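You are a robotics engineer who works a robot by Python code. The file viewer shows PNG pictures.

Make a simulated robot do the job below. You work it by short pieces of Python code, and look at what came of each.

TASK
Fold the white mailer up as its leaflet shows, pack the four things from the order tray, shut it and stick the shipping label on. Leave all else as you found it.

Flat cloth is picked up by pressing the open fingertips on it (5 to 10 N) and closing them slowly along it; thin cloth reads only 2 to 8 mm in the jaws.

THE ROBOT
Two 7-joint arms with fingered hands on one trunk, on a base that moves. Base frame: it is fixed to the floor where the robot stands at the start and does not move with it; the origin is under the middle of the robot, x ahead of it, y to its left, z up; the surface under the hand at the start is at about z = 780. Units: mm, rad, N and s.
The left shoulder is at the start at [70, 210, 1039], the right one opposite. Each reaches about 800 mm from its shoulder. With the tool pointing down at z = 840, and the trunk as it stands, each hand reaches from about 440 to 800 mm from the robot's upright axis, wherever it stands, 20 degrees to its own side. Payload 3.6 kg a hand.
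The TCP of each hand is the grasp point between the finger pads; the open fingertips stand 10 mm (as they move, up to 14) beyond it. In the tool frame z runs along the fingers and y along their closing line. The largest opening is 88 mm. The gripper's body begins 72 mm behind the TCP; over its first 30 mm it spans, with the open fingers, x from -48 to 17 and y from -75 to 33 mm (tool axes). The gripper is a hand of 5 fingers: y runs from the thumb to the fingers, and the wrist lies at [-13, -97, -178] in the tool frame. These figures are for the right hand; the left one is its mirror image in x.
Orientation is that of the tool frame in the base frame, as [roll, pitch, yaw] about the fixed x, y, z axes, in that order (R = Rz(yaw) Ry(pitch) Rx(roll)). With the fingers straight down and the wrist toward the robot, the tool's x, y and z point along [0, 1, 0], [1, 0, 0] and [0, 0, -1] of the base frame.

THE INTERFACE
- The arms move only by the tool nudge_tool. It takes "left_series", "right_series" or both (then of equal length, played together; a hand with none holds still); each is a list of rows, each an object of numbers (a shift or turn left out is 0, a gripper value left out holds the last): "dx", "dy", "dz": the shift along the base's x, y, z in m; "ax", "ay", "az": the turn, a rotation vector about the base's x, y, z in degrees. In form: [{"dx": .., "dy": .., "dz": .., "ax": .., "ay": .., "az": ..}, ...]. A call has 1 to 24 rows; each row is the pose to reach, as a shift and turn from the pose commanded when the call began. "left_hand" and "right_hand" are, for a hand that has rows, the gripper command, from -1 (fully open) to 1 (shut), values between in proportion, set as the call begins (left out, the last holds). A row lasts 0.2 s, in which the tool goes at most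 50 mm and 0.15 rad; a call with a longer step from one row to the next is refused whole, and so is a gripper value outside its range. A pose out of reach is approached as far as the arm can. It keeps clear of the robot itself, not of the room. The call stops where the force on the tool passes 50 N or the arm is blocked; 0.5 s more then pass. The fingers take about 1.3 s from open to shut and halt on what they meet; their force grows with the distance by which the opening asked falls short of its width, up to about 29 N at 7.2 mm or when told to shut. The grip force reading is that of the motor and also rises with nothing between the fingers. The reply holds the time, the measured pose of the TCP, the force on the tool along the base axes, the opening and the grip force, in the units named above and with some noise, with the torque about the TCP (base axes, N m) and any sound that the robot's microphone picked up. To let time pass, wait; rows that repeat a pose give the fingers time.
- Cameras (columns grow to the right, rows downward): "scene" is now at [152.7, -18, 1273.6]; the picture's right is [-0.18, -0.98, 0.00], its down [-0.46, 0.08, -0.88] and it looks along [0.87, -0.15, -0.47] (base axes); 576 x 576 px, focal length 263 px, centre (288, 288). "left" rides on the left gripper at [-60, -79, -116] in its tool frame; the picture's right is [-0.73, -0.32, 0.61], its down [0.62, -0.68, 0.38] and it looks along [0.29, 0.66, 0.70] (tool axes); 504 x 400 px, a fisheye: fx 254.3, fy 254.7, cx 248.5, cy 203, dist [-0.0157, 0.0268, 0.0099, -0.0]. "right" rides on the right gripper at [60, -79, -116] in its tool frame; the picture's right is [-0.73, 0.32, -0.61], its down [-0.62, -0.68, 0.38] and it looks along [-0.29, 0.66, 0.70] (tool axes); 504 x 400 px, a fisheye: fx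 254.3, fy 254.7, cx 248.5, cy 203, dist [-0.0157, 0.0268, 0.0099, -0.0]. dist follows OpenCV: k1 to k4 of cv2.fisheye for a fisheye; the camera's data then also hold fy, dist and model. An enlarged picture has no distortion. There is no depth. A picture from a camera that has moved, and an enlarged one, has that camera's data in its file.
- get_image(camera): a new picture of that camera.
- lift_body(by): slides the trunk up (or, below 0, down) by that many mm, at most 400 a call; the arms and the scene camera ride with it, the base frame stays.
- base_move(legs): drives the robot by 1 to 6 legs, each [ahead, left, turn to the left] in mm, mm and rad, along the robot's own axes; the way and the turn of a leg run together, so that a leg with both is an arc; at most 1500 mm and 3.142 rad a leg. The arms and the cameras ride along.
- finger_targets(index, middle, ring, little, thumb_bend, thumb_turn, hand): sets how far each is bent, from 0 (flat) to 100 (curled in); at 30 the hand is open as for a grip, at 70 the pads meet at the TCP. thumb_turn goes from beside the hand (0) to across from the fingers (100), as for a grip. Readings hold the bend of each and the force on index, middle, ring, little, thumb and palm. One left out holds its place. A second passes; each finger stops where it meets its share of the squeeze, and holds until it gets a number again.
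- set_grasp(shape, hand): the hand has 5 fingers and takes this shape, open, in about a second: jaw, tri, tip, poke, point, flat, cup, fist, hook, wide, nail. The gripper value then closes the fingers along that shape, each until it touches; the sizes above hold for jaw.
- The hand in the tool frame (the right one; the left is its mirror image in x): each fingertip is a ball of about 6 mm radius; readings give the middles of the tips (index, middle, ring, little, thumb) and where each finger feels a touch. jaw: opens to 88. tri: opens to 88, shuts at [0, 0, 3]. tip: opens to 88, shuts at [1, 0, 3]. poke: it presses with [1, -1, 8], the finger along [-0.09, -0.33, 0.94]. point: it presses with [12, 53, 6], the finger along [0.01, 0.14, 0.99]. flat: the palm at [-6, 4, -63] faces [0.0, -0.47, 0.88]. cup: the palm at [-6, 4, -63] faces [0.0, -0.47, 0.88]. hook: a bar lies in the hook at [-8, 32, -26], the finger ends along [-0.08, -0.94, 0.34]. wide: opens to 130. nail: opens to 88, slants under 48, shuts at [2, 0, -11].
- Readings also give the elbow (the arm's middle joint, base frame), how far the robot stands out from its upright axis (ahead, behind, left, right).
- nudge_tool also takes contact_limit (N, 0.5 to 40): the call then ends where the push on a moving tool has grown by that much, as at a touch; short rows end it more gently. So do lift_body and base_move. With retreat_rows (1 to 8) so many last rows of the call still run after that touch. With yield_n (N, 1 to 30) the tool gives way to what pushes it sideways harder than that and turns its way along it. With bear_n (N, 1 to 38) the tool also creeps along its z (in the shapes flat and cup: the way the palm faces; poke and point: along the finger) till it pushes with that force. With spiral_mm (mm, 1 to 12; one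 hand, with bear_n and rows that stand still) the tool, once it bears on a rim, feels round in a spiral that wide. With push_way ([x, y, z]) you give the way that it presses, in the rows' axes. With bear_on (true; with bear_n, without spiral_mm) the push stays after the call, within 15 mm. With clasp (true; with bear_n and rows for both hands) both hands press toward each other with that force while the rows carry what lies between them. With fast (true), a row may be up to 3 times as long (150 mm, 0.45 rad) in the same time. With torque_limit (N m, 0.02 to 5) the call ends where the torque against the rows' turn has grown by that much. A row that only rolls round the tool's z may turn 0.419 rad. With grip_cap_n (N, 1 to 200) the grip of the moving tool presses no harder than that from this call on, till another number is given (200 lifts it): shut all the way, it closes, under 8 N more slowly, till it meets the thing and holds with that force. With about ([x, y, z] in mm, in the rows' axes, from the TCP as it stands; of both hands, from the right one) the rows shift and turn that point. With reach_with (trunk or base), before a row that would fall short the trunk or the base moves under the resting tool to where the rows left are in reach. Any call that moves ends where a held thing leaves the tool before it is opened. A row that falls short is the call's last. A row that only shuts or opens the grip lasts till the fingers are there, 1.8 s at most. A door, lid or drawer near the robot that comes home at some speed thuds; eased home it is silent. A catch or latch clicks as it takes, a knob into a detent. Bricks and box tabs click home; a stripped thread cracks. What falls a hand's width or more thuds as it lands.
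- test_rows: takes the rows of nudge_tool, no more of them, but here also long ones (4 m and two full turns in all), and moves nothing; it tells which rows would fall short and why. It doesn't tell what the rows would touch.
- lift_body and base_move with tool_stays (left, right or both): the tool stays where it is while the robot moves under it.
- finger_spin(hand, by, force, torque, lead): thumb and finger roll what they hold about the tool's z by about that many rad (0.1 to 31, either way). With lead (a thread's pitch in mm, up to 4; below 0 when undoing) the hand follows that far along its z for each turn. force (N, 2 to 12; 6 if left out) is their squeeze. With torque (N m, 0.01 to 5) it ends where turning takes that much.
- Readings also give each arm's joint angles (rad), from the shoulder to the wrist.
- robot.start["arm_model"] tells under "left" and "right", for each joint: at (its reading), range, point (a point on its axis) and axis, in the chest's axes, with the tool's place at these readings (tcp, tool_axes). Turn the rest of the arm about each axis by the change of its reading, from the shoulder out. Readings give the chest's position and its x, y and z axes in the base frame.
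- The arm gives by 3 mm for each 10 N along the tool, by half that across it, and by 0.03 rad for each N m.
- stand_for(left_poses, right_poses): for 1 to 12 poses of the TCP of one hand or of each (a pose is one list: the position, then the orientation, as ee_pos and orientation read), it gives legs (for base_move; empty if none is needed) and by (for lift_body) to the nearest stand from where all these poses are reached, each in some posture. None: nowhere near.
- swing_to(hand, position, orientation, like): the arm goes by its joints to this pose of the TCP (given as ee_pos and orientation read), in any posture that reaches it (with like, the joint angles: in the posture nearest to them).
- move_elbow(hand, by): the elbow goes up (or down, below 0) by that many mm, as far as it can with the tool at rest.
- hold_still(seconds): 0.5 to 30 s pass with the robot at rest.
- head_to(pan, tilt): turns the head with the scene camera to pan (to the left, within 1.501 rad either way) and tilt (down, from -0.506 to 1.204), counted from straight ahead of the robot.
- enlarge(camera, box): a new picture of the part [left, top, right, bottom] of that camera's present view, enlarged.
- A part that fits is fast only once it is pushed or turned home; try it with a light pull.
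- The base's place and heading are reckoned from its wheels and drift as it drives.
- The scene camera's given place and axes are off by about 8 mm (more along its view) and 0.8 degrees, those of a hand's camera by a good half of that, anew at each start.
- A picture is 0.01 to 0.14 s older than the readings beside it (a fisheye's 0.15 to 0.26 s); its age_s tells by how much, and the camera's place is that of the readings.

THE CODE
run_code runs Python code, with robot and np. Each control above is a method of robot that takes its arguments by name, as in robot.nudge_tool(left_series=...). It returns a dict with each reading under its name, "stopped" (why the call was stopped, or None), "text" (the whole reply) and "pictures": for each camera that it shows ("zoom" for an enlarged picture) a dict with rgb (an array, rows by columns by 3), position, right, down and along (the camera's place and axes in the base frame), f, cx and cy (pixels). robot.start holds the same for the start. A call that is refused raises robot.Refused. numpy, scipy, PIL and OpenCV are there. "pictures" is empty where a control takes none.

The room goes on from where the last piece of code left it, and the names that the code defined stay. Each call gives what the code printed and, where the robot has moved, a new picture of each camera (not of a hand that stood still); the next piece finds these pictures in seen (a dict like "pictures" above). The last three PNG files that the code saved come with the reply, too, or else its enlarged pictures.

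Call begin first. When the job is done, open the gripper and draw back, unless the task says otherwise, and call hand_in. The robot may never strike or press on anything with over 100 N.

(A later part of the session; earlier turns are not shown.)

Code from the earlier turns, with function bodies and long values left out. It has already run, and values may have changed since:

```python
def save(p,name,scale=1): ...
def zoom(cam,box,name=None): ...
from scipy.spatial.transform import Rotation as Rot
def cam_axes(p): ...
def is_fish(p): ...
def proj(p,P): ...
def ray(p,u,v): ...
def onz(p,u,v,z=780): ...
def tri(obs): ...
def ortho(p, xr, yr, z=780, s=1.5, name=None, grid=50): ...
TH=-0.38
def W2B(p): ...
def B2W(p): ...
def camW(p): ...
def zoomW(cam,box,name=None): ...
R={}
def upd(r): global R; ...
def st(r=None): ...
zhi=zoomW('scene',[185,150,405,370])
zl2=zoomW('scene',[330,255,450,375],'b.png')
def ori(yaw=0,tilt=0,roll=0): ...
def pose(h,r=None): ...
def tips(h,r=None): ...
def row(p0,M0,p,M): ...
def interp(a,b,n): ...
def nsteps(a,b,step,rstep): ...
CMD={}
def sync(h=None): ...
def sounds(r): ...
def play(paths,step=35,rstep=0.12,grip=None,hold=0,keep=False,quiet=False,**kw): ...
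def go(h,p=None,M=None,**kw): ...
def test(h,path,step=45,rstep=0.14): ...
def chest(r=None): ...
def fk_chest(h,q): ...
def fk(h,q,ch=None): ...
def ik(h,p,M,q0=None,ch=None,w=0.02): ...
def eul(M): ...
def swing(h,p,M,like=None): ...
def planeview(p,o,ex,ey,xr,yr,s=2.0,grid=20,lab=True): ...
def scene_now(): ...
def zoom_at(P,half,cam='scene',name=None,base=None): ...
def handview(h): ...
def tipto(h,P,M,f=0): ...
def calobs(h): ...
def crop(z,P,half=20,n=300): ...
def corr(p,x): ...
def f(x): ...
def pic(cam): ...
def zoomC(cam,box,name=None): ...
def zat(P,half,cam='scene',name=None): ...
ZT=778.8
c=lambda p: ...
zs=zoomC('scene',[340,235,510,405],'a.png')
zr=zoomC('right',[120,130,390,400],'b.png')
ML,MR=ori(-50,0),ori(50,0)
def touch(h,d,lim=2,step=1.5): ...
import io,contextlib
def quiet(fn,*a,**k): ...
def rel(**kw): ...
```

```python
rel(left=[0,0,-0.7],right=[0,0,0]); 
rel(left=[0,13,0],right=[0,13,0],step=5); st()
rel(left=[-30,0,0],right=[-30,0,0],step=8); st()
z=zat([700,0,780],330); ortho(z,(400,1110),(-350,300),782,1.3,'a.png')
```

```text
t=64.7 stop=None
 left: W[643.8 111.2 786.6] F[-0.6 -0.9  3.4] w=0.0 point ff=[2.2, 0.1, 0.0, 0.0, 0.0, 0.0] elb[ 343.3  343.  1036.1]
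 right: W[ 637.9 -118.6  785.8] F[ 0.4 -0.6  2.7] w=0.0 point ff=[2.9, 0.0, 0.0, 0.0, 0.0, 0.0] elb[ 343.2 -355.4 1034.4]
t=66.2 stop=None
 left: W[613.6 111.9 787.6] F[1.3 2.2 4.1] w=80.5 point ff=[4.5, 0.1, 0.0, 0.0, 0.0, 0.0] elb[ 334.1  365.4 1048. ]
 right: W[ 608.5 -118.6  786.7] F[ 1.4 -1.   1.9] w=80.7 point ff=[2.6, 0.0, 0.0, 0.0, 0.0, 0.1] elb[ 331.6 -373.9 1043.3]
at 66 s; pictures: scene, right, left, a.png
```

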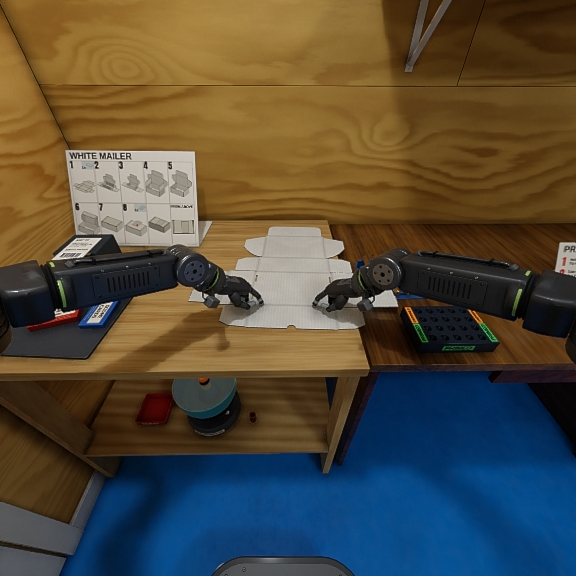

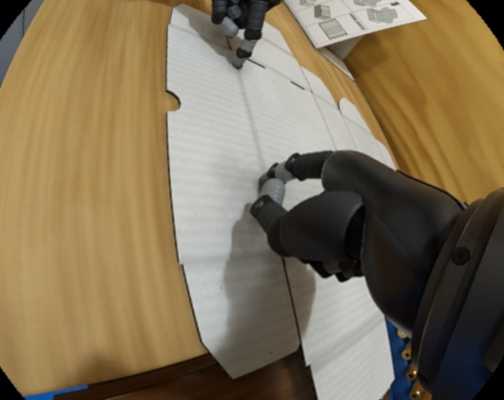

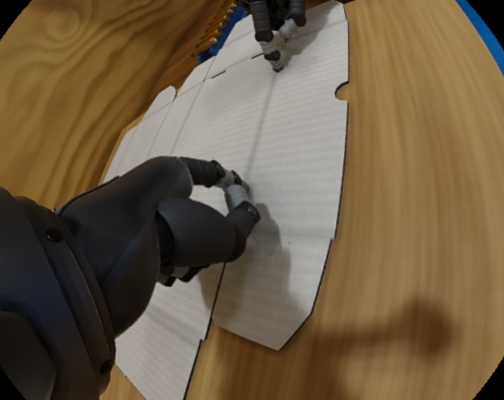

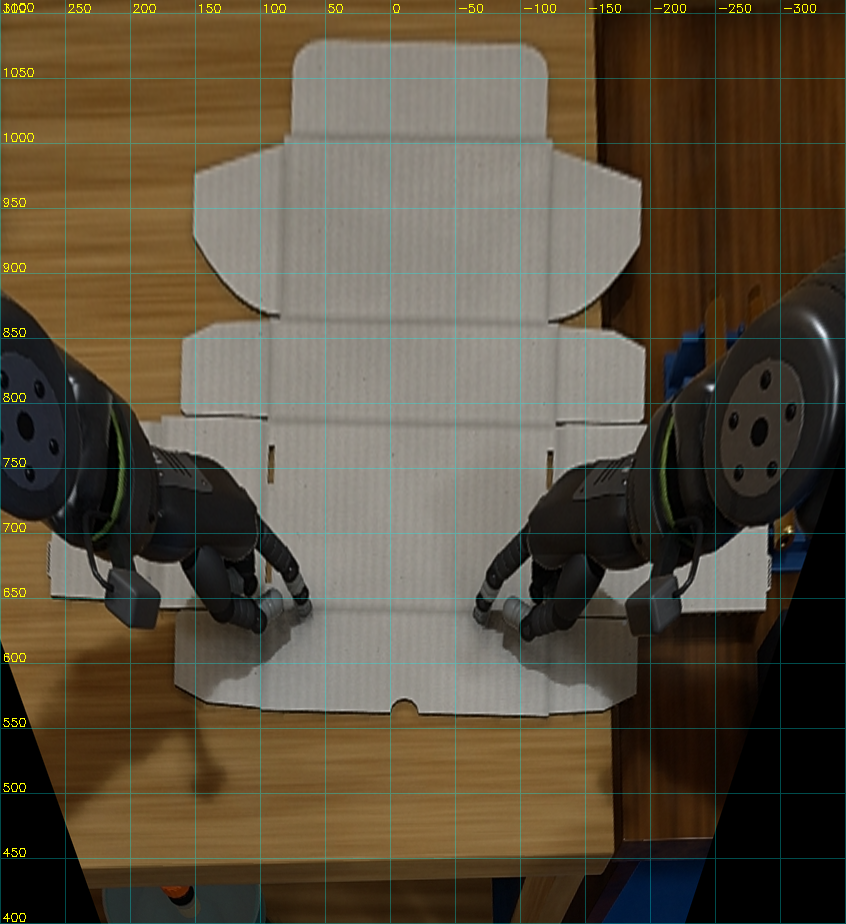

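```python
def meanF(s=1.0):
    upd(robot.hold_still(seconds=s)); return {h:B2W(R[h+'_mean force']) for h in('left','right')}
print(meanF(), R['left_touch'],R['right_touch'],R['left_bend'],R['right_bend'])
rel(left=[0,0,-3],right=[0,0,-4]); print(meanF(),R['left_finger forces'],R['right_finger forces'],tips('left')[0],tips('right')[0])
for i in range(3):
    rel(left=[-4,1.5,0],right=[-4,1.5,0],step=2); print(meanF(0.6),R['left_finger forces'][0],R['right_finger forces'][0],tips('left')[0],tips('right')[0])
z=zat([700,0,780],330); ortho(z,(400,1110),(-350,300),782,1.3,'a.png')
```

```text
{'left': array([1.4, 1. , 4.1]), 'right': array([ 1.5, -0.4,  3.1])} [[-13.0, 54.7, 3.7], None, None, None, None] [[13.4, 53.8, 4.1], None, None, None, None] [30.0, 100.0, 100.0, 100.0, 99.0, 87.0] [29.0, 100.0, 100.0, 100.0, 99.0, 87.0]
  left off by 4.9 mm 0.8 deg
{'left': array([0.1, 3. , 9.1]), 'right': array([ 0.9, -1.8,  8.9])} [8.6, 0.1, 0.1, 0.0, 0.0, 0.0] [9.0, 0.0, 0.0, 0.0, 0.0, 0.1] [637.9  65.5 788.2] [633.7 -71.6 786.8]
  left off by 5.2 mm 0.8 deg
  right off by 4.4 mm 0.9 deg
{'left': array([2.6, 1.3, 7.2]), 'right': array([ 3.5, -2.4,  7.4])} 7.5 7.6 [637.8  63.4 788.1] [628.8 -67.4 786.8]
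  right off by 4.9 mm 0.8 deg
{'left': array([ 1.9, -1.1,  7.3]), 'right': array([1.8, 0. , 8.2])} 6.9 8.1 [631.   65.2 787.3] [626.1 -68.5 787.3]
  left off by 4.3 mm 0.8 deg
  right off by 4.5 mm 1.0 deg
{'left': array([ 2.7, -2.1,  7.9]), 'right': array([ 3.9, -0.3,  7.6])} 8.1 7.7 [627.4  68.5 786.8] [623.2 -66.5 787.6]
at 74 s; pictures: scene, right, left, a.png
```

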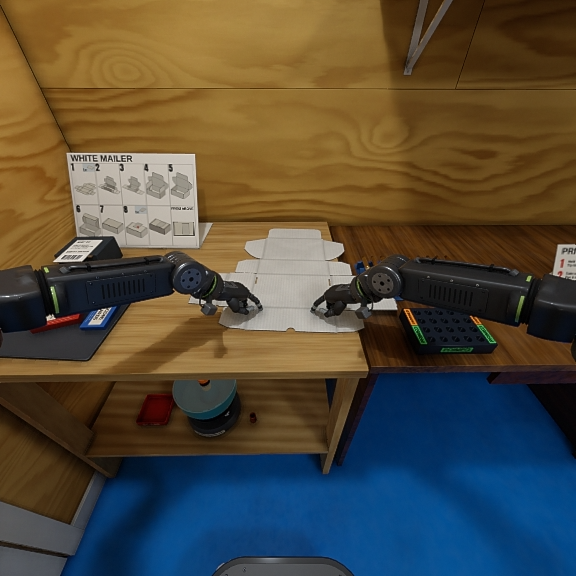

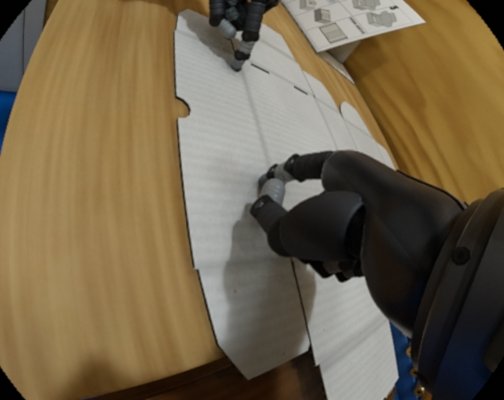

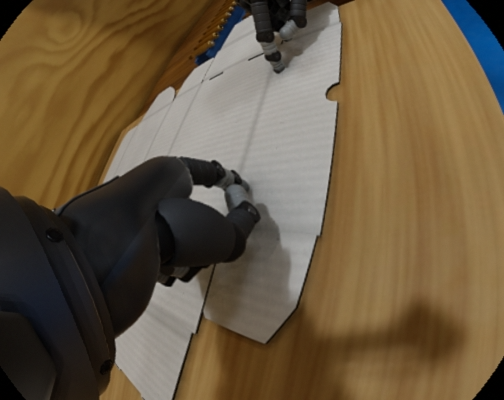

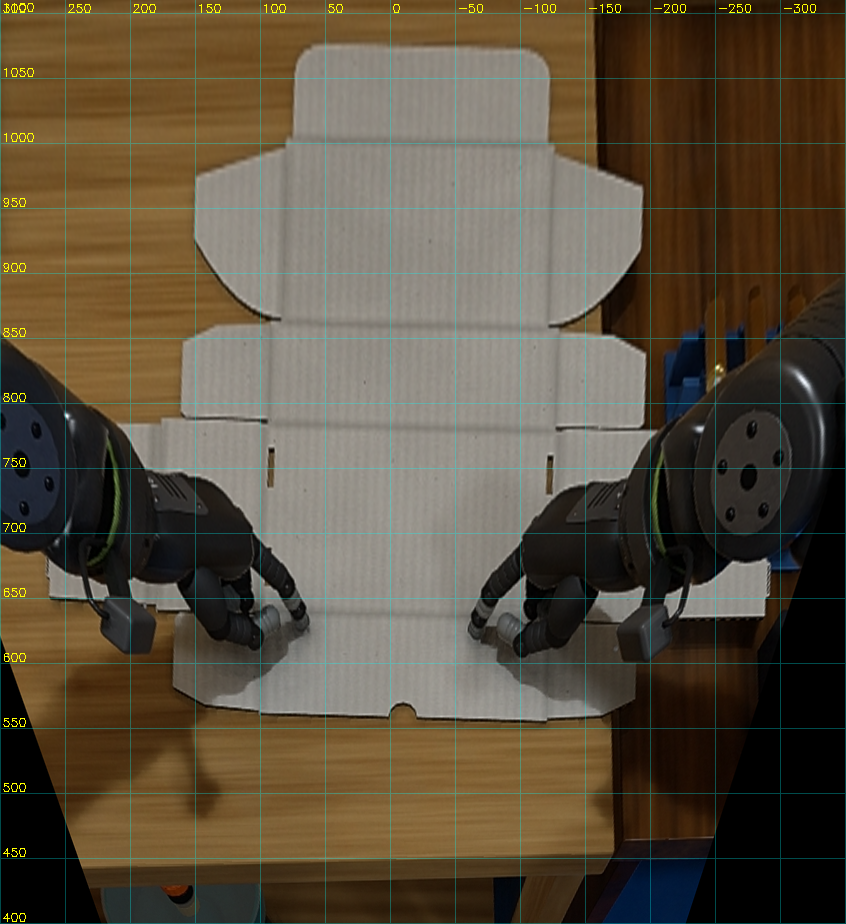

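```python
play({'left':[(pose('left')[0]+[0,0,60],ML),tipto('left',[640,190,900],ori(-25,0))],'right':[(pose('right')[0]+[0,0,60],MR),tipto('right',[640,-220,900],ori(25,0))]})
def drive(a,l=0,t=0,**k):
    upd(robot.base_move(legs=[[a,l,t]],**k)); sync()
    b=R['robot x, y, heading']; print('base W',B2W([b[0],b[1],0])[:2],np.degrees(b[2]-TH),R['stopped'])
drive(125)
upd(robot.head_to(pan=0,tilt=0.8))
z=zat([800,0,780],260); ortho(z,(600,1110),(-330,300),782,1.7,'a.png',grid=20)
```

```text
right off by 7.0 mm 1.3 deg
base W [122.   -1.1] 0.5729577951308238 None
at 80 s; pictures: scene, right, left, a.png
```

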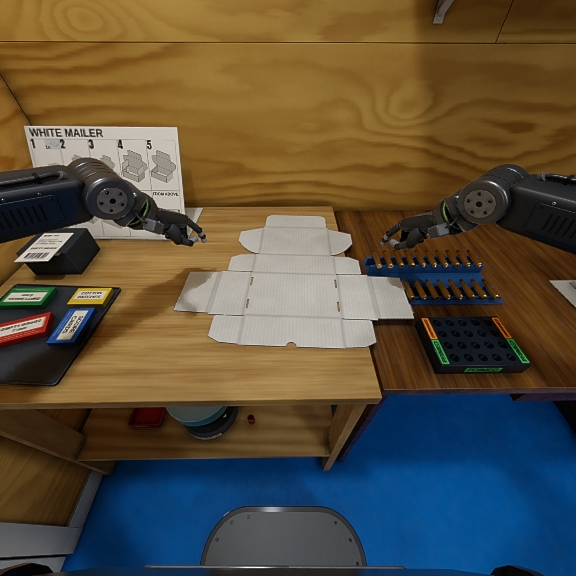

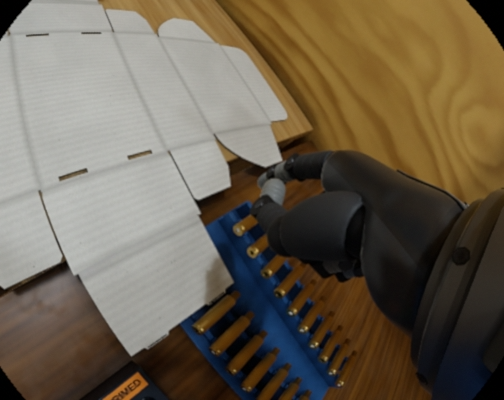

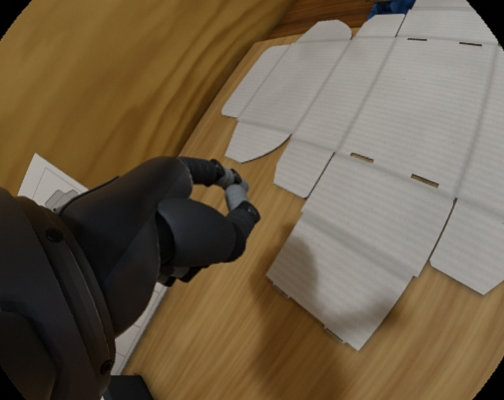

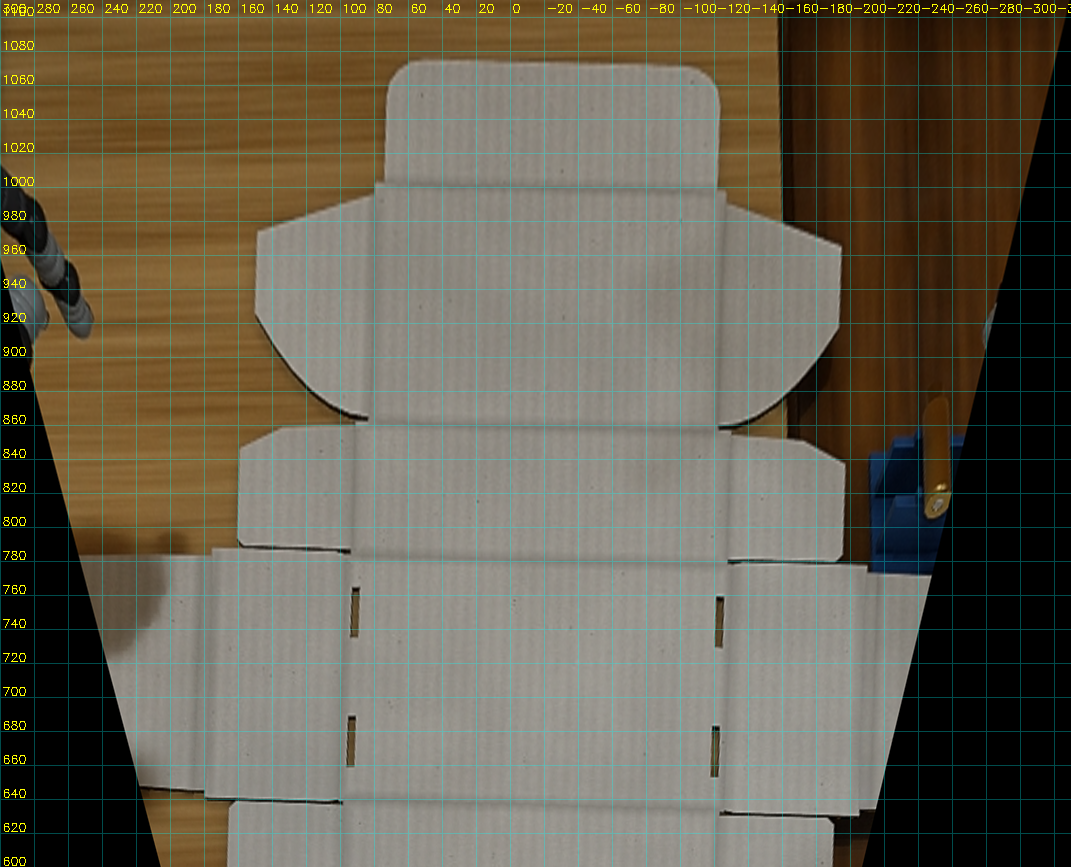

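```python
ML,MR=ori(-20,0),ori(20,0)
print(test('left',[tipto('left',[870,130,800],ML)])[:200]); print(test('right',[tipto('right',[865,-165,800],MR)])[:200])
play({'left':[tipto('left',[870,130,830],ML)],'right':[tipto('right',[865,-165,830],MR)]})
play({'left':[tipto('left',[870,130,797],ML)],'right':[tipto('right',[865,-165,797],MR)]},hold=1)
print(tips('left')[0],tips('right')[0])
for h in('left','right'):
    print(quiet(touch,h,[0,0,785.3-tips(h)[0][2]],2),tips(h)[0],R[h+'_finger forces'])
z=zat([860,-20,780],200,name='a.png')
```

```text
every row is in reach
left fingertips at the last pose, as now bent (base frame): [[857.0, -202.0, 800.0], [825.0, -149.0, 848.0], [833.0, -138.0, 853.0], [838.0, -129.0, 856.0], [834.0, -187.0, 823.0
every row is in reach
right fingertips at the last pose, as now bent (base frame): [[743.0, -473.0, 799.0], [684.0, -491.0, 848.0], [682.0, -504.0, 852.0], [681.0, -514.0, 855.0], [717.0, -469.0, 822.
[867.8 129.1 797.8] [ 866.1 -166.1  797.2]
False [869.8 129.7 784.7] [0.1, 0.0, 0.1, 0.0, 0.0, 0.0]
False [ 865.6 -166.5  787.2] [0.1, 0.1, 0.0, 0.0, 0.0, 0.0]
at 87 s; pictures: scene, right, left, a.png
```

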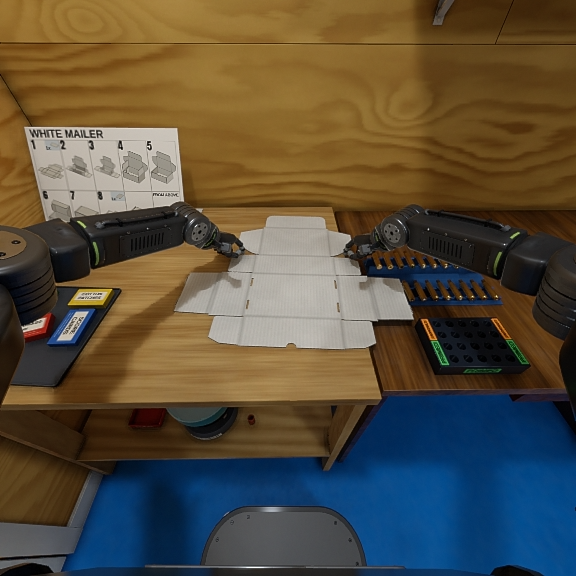

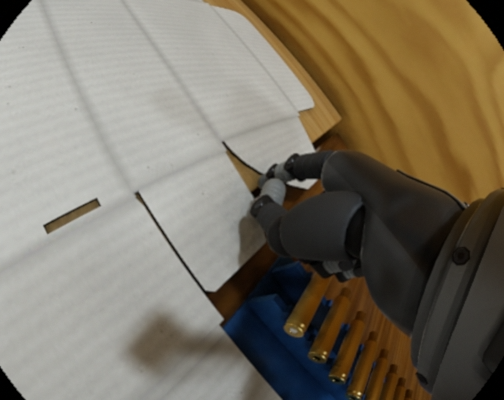

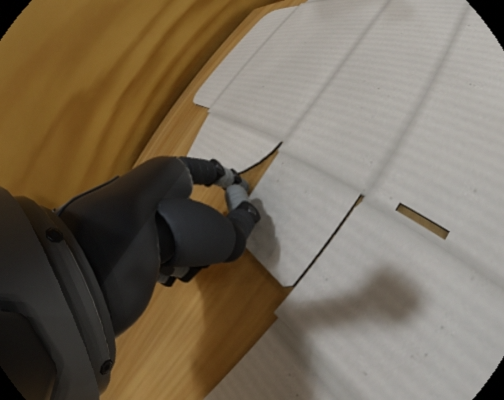

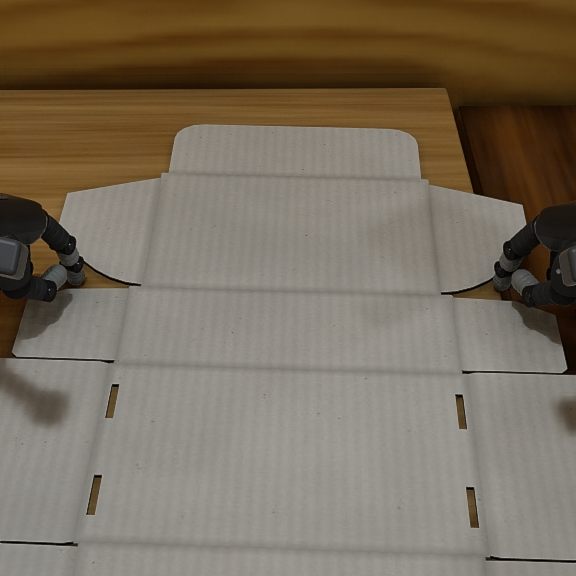

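```python
rel(left=[0,0,-0.7],right=[0,0,-2.2],step=2)
print(tips('left')[0],tips('right')[0],R['left_finger forces'][0],R['right_finger forces'][0])
rel(left=[-6,0,0],right=[-7,0,0],step=3)
rel(left=[-25,9,0],right=[-25,9,0],step=4)
print(tips('left')[0],tips('right')[0],R['left_finger forces'][0],R['right_finger forces'][0])
z=zat([700,-20,780],330); ortho(z,(450,1000),(-350,300),782,1.6,'a.png',grid=50)
```

```text
[868.  128.1 784.7] [ 865.8 -164.3  784.4] 0.0 1.5
[835.1 136.  785.5] [ 833.4 -154.8  784.5] 0.8 2.3
at 91 s; pictures: scene, right, left, a.png
```

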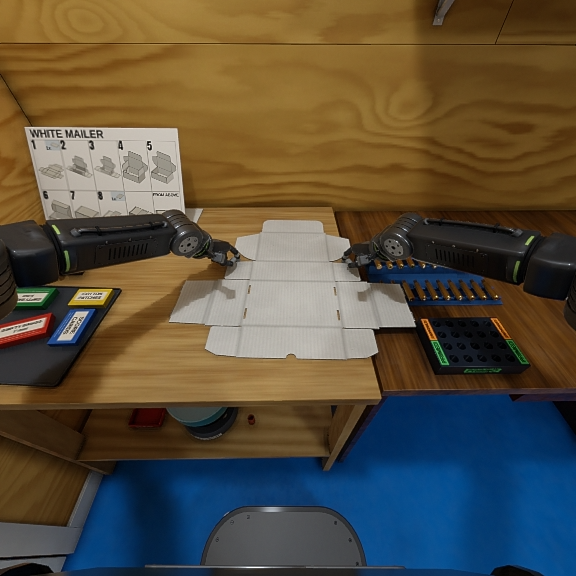

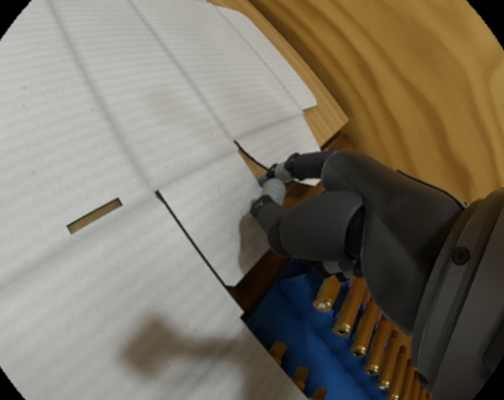

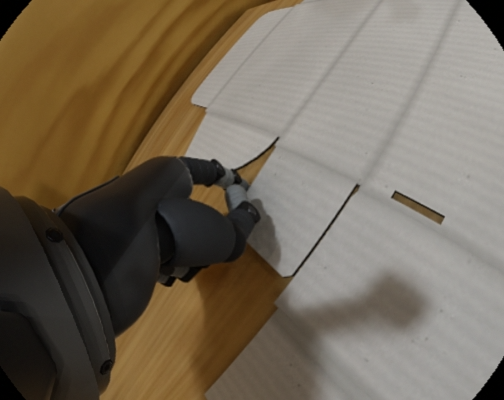

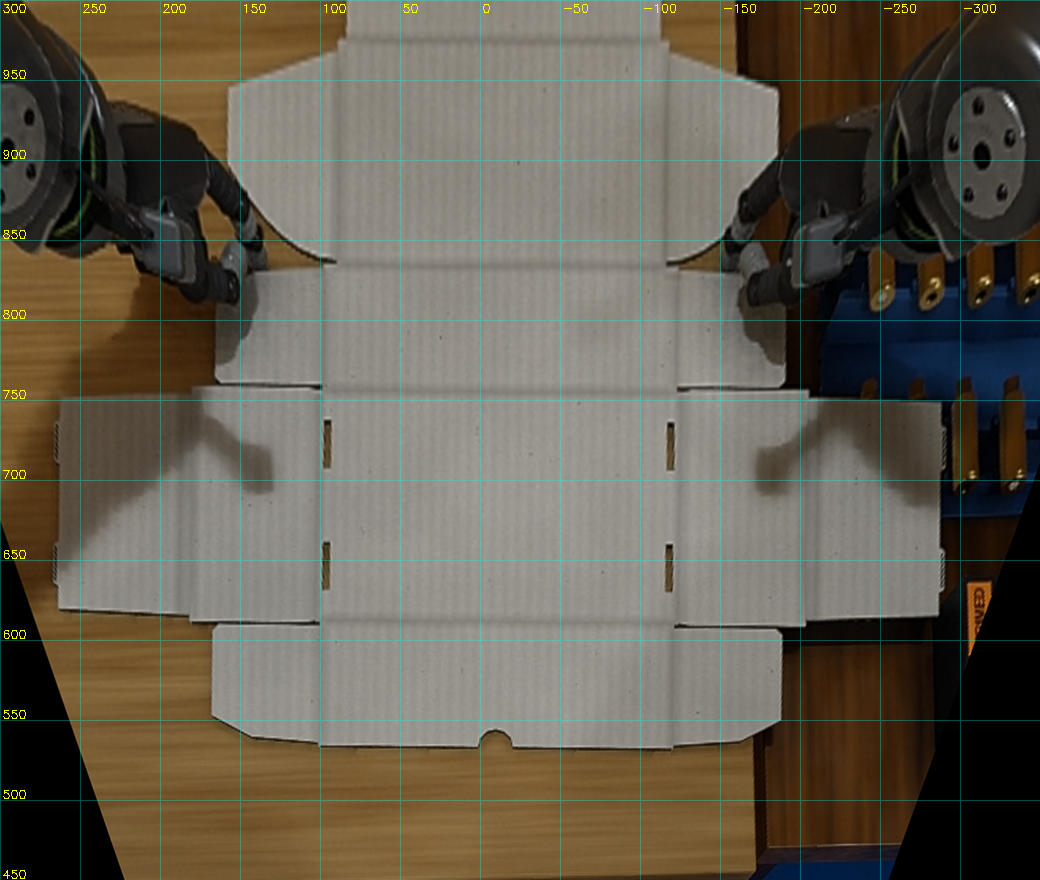

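```python
rel(left=[-55,1,0],right=[-55,1,0],step=7)
print(tips('left')[0],tips('right')[0],R['left_finger forces'][0],R['right_finger forces'][0])
z=zat([650,-20,780],330); ortho(z,(400,950),(-350,300),782,1.2,'b.png',grid=50)
rel(left=[-55,0,0],right=[-55,0,0],step=7)
print(tips('left')[0],tips('right')[0],R['left_finger forces'][0],R['right_finger forces'][0])
rel(left=[2,0,0],right=[2,0,0]); rel(left=[0,0,90],right=[0,0,90])
play({'left':[tipto('left',[720,280,920],ML)],'right':[tipto('right',[720,-300,920],MR)]})
drive(-130)
z=zat([620,-20,780],330); ortho(z,(380,950),(-350,300),782,1.6,'a.png',grid=50)
```

```text
[779.7 139.  785.4] [ 778.4 -152.7  784. ] 1.8 1.7
[726.3 138.9 785.6] [ 722.2 -153.3  783.1] 1.9 1.3
base W [-4.8  1.8] 0.9740282517224004 None
at 102 s; pictures: scene, right, left, b.png, a.png
```

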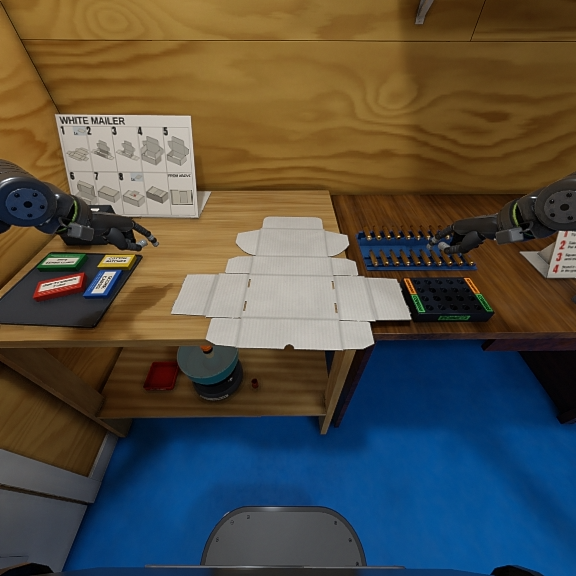

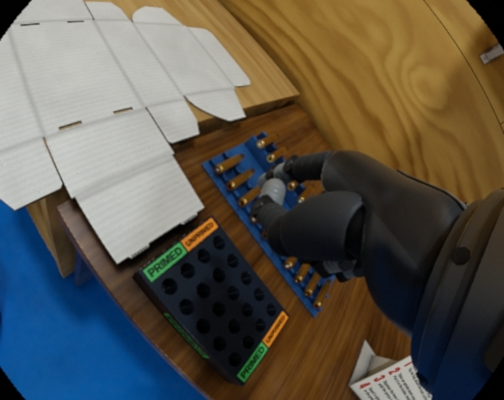

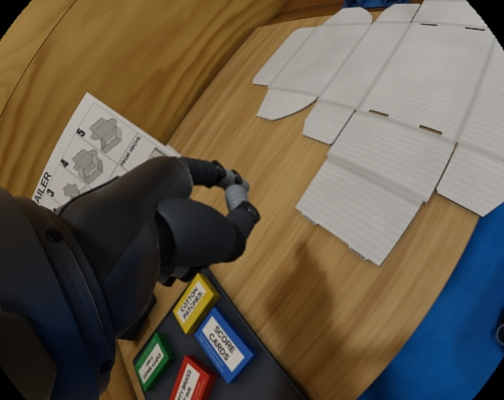

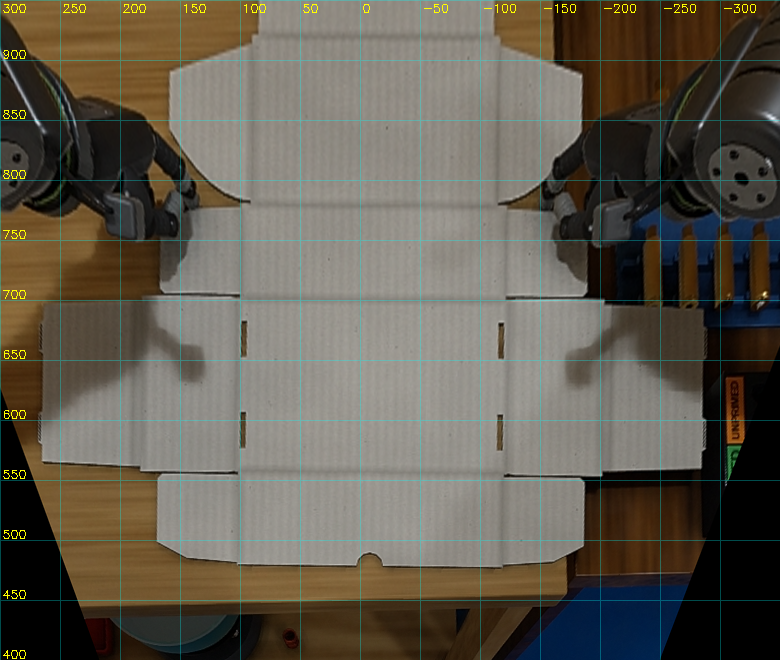

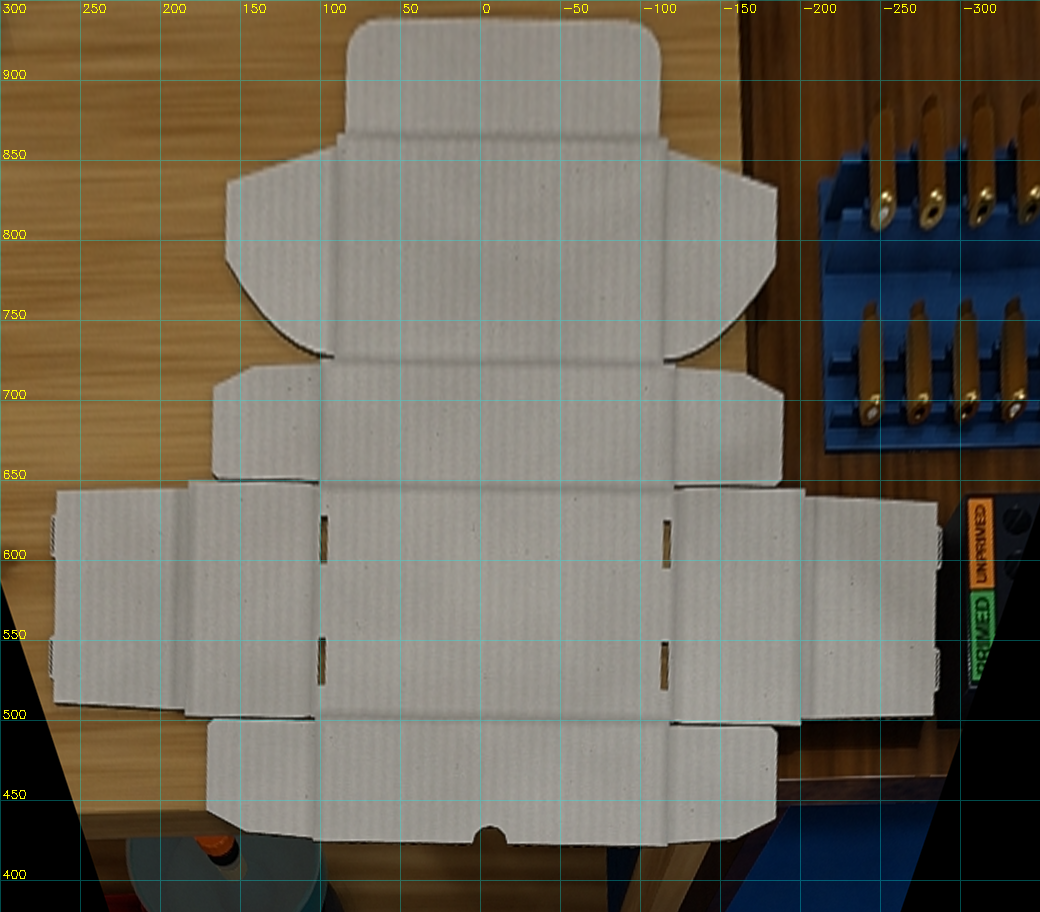

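```python
BOX=dict(c=np.array([573.5,-8.5,ZT]),yaw=-0.9)
def Rz(d): return Rot.from_euler('z',d,degrees=True).as_matrix()
def bx(a,b,c): return BOX['c']+Rz(BOX['yaw'])@np.array([a,b,c],float)
def xb(P): return (np.asarray(P)-BOX['c'])@Rz(BOX['yaw'])
def bo(yaw=0,tilt=0,roll=0): return ori(yaw+BOX['yaw'],tilt,roll)
upd(robot.set_grasp(shape='jaw',hand='left')); upd(robot.set_grasp(shape='flat',hand='right'))
upd(robot.lift_body(by=60)); sync()
print(R['left_fingertips'],R['right_fingertips'],R['left_grip_width'])
MR=bo(25,0)
def arc_front(th,r=66,b=-35,off=7.5):
    t=np.radians(th); return bx(-72.7-r*np.cos(t)-off*np.sin(t),b,1.5+r*np.sin(t)-off*np.cos(t))
path=[tipto('right',bx(-190,-80,100),MR,1),tipto('right',bx(-175,-35,-15),MR,1)]+[tipto('right',arc_front(t),MR,1) for t in range(-5,131,15)]
print(test('right',path)[:300])
ML=bo(-75,-1)
print(test('left',[(bx(25,0,80),ML),(bx(25,0,10),ML)])[:300])
```

```text
[[-5.0, 48.3, 1.7], [8.7, 48.4, 3.8], [22.8, 50.2, -0.4], [36.1, 48.4, -16.1], [-0.6, -50.9, 1.1]] [[9.7, 81.2, -20.8], [-9.5, 88.3, -16.4], [-27.9, 82.4, -19.6], [-45.9, 62.4, -31.2], [33.7, 47.6, -39.8]] 88.0
right hand would fall short: row 1, 2 (row 1: joint 4 at its end (1 is at the shoulder); short by 129.0 mm and 0.017 rad; another posture of the arm reaches the last pose; with reach_with the robot looks for a place from which the rows are in reach)
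right fingertips at the last pose, as now bent (ba
every row is in reach
left fingertips at the last pose, as now bent (base frame): [[540.0, -278.0, 787.0], [554.0, -280.0, 785.0], [567.0, -283.0, 789.0], [580.0, -283.0, 805.0], [558.0, -180.0, 790.0]]
at 105 s; pictures: scene, right, left
```

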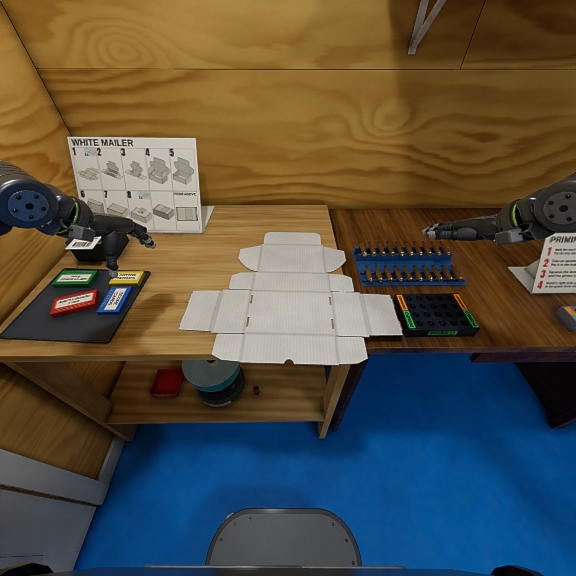

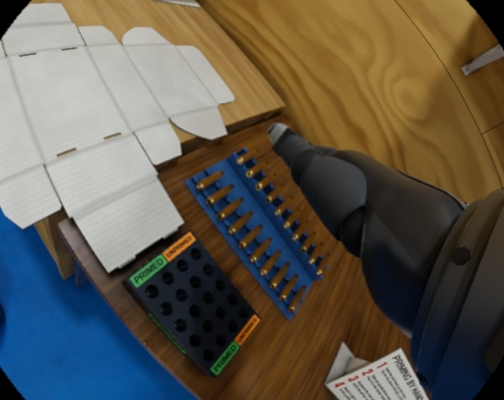

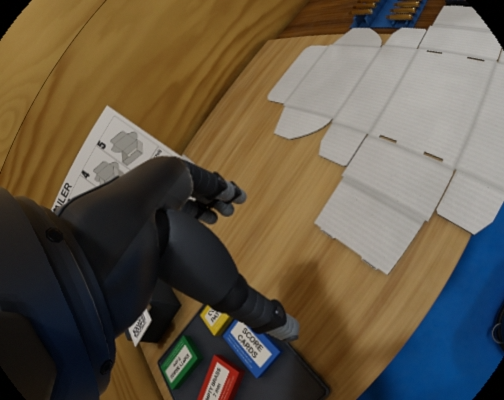

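```python
drive(-55)
MR=bo(35,0)
path=[tipto('right',bx(-140,-120,110),MR,1),tipto('right',bx(-164,-35,40),MR,1),tipto('right',bx(-164,-35,-14),MR,1)]+[tipto('right',arc_front(t),MR,1) for t in range(-5,131,15)]
print(test('right',path)[:300])
print(test('left',[(bx(25,0,80),ML),(bx(25,0,10),ML)])[:300])
z=zat([620,-20,780],330); ortho(z,(380,950),(-350,300),782,1.6,'a.png',grid=50)
```

```text
base W [-62.2   0.6] 0.6302535746439061 None
every row is in reach
right fingertips at the last pose, as now bent (base frame): [[469.0, -223.0, 842.0], [481.0, -239.0, 837.0], [478.0, -259.0, 841.0], [464.0, -281.0, 852.0], [432.0, -206.0, 861.0]]
left hand would fall short: row 2 (row 2: the arm is stretched; short by 32.0 mm and 0.0 rad; the last pose is in reach with the trunk moved by -50.0 mm; with reach_with the robot looks for a place from which the rows are in reach)
left fingertips at the last pose, as now bent (base frame): [[540.0,
at 107 s; pictures: scene, right, left, a.png
```

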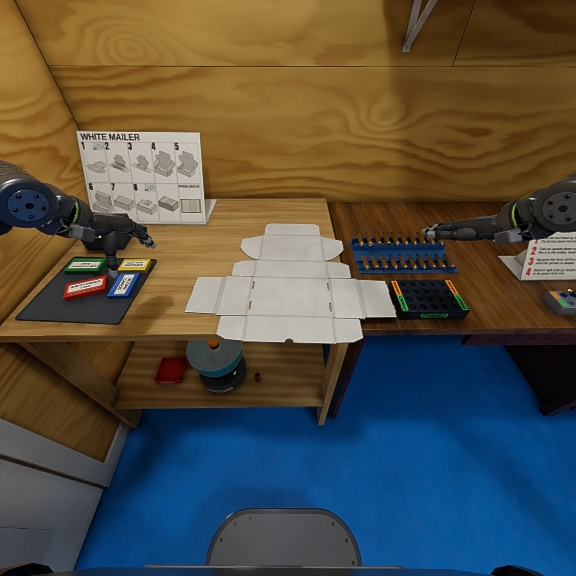

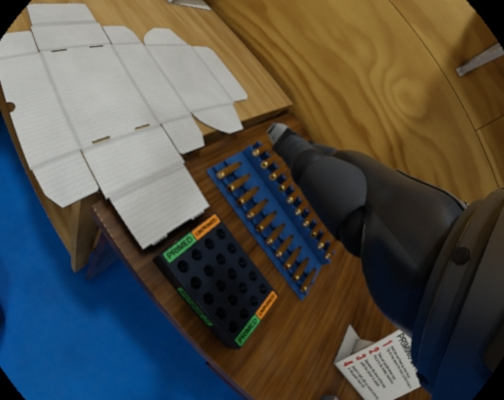

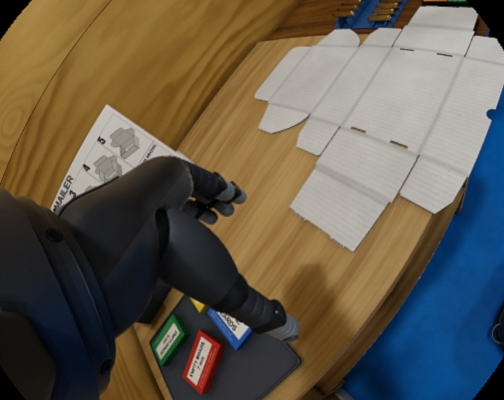

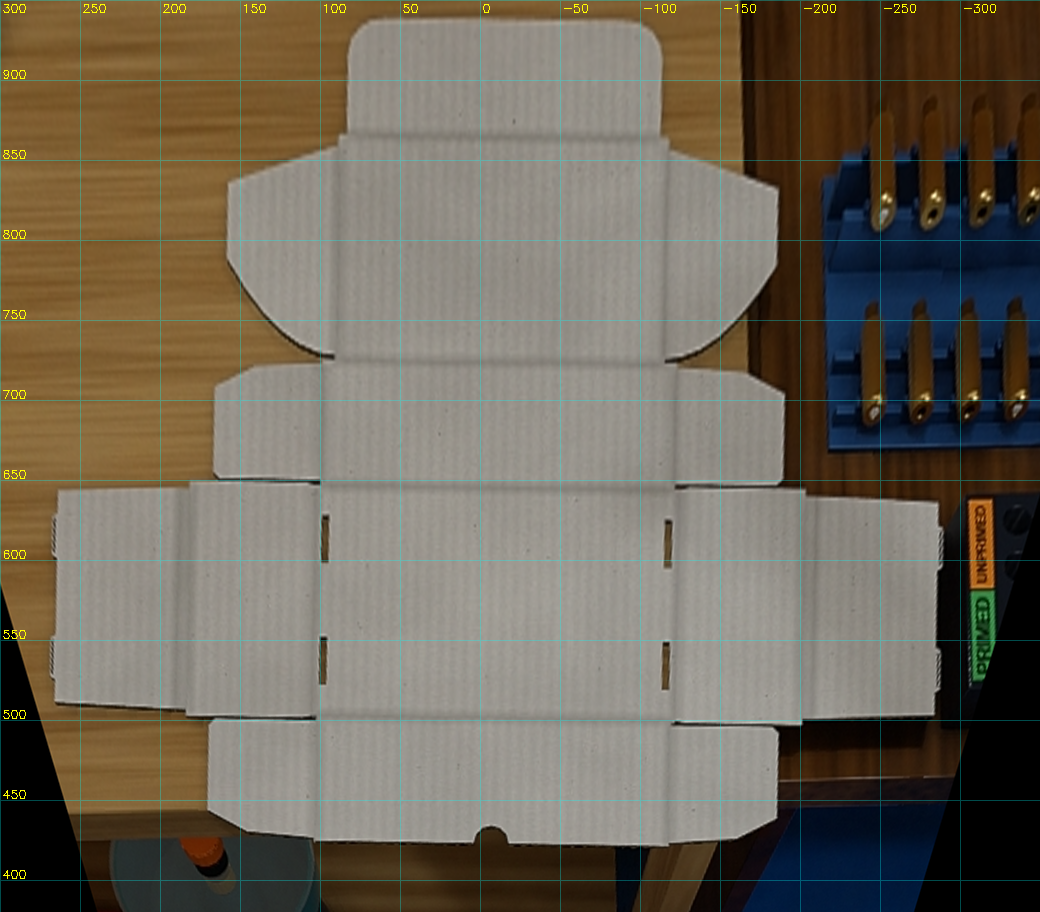

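```python
BOX['c']=np.array([573.5,-9.3,ZT])
drive(25); upd(robot.lift_body(by=-25)); sync()
MR=bo(40,0); ML=bo(-65,-1)
path=[tipto('right',bx(-130,-130,110),MR,1),tipto('right',bx(-163,-40,30),MR,1),tipto('right',bx(-163,-40,-14),MR,1)]+[tipto('right',arc_front(t,b=-40),MR,1) for t in range(-5,131,15)]
t1=test('right',path); t2=test('left',[(bx(22,5,80),ML),(bx(22,5,5),ML)]); print(t1[:250]); print(t2[:250])
if t2.startswith('every'):
    play({'left':[(bx(22,5,80),ML),(bx(22,5,22),ML)]})
    print(quiet(touch,'left',[0,0,-15],3),xb(tips('left')),R['left_finger forces'])
    rel(left=[0,0,-3],hold=2); print(meanF(0.5),R['left_finger forces'],xb(tips('left')))
```

```text
base W [-36.4   0.6] 0.6302535746439061 None
every row is in reach
right fingertips at the last pose, as now bent (base frame): [[467.0, -228.0, 838.0], [481.0, -243.0, 833.0], [479.0, -263.0, 837.0], [467.0, -287.0, 848.0], [429.0, -215.0, 857.0]]
every row is in reach
left fingertips at the last pose, as now bent (base frame): [[548.0, -275.0, 781.0], [562.0, -274.0, 779.0], [576.0, -275.0, 783.0], [588.0, -272.0, 799.0], [549.0, -175.0, 783.0]]
True [[ 37.3 -41.   12.7]
 [ 51.  -36.6  11. ]
 [ 63.3 -31.   14.7]
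 [ 74.7 -24.   30.5]
 [ -0.4  50.9  14.9]] [0.1, 0.4, 0.0, 0.0, 0.1, 0.0]
{'left': array([-0.2,  1.2,  5.4]), 'right': array([-0.2,  0.2,  0.2])} [0.1, 5.5, 0.0, 0.0, 0.0, 0.0] [[ 37.7 -40.9  11.9]
 [ 51.9 -36.7  10. ]
 [ 63.7 -31.   14.1]
 [ 75.  -23.9  29.8]
 [ -0.   50.9  13.3]]
at 116 s; pictures: scene, right, left
```

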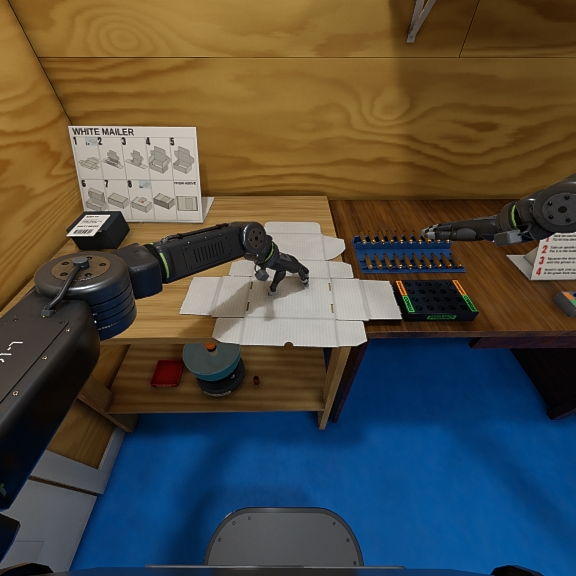

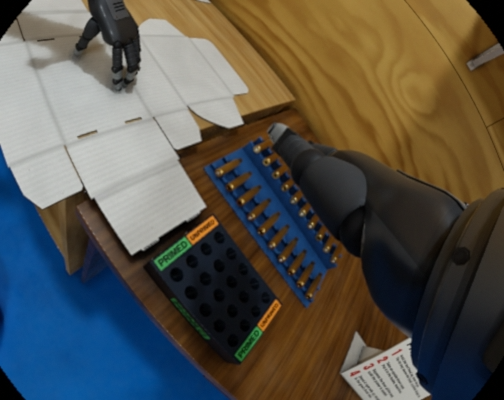

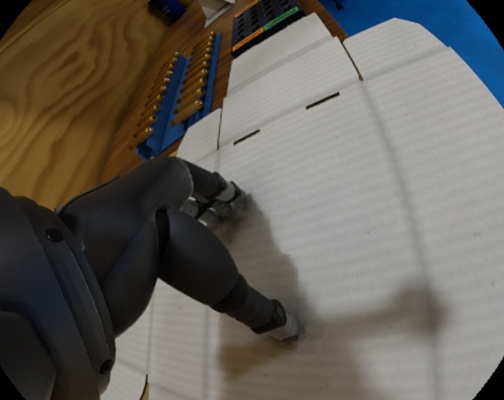

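```python
ML=bo(-65,1.5)
play({'left':[(CMD['left'][0]+[0,0,-3],ML)]},keep=True,hold=2); print(meanF(0.5),R['left_finger forces'],xb(tips('left'))[:,2])
play({'right':path[:2]}); play({'right':path[2:3]},step=15)
print(xb(tips('right')))
play({'right':[tipto('right',arc_front(t,b=-40),MR,1) for t in range(-5,46,10)]},step=8)
print(meanF(0.5),R['left_finger forces'],R['right_finger forces'],xb(tips('right'))[1])
z=zat(bx(-30,0,30),230,name='a.png')
```

```text
{'left': array([-0.3,  0.6,  6.8]), 'right': array([-0.3,  0.4,  0.1])} [0.0, 5.1, 0.0, 0.0, 1.7, 0.1] [12.  11.5 14.3 30.  10.1]
[[-181.7  -30.1   -9.5]
 [-164.   -40.2  -13.6]
 [-158.   -57.8   -9.5]
 [-160.5  -84.7    1.3]
 [-223.   -33.2    9.6]]
{'left': array([ 3.2, -0. ,  9.9]), 'right': array([-1.5, -0.3, -3.1])} [0.1, 1.7, 0.0, 0.1, 7.5, 0.1] [0.0, 0.0, 0.0, 3.1, 0.0, 0.1] [-124.9  -39.1   40.1]
at 126 s; pictures: scene, right, left, a.png
```

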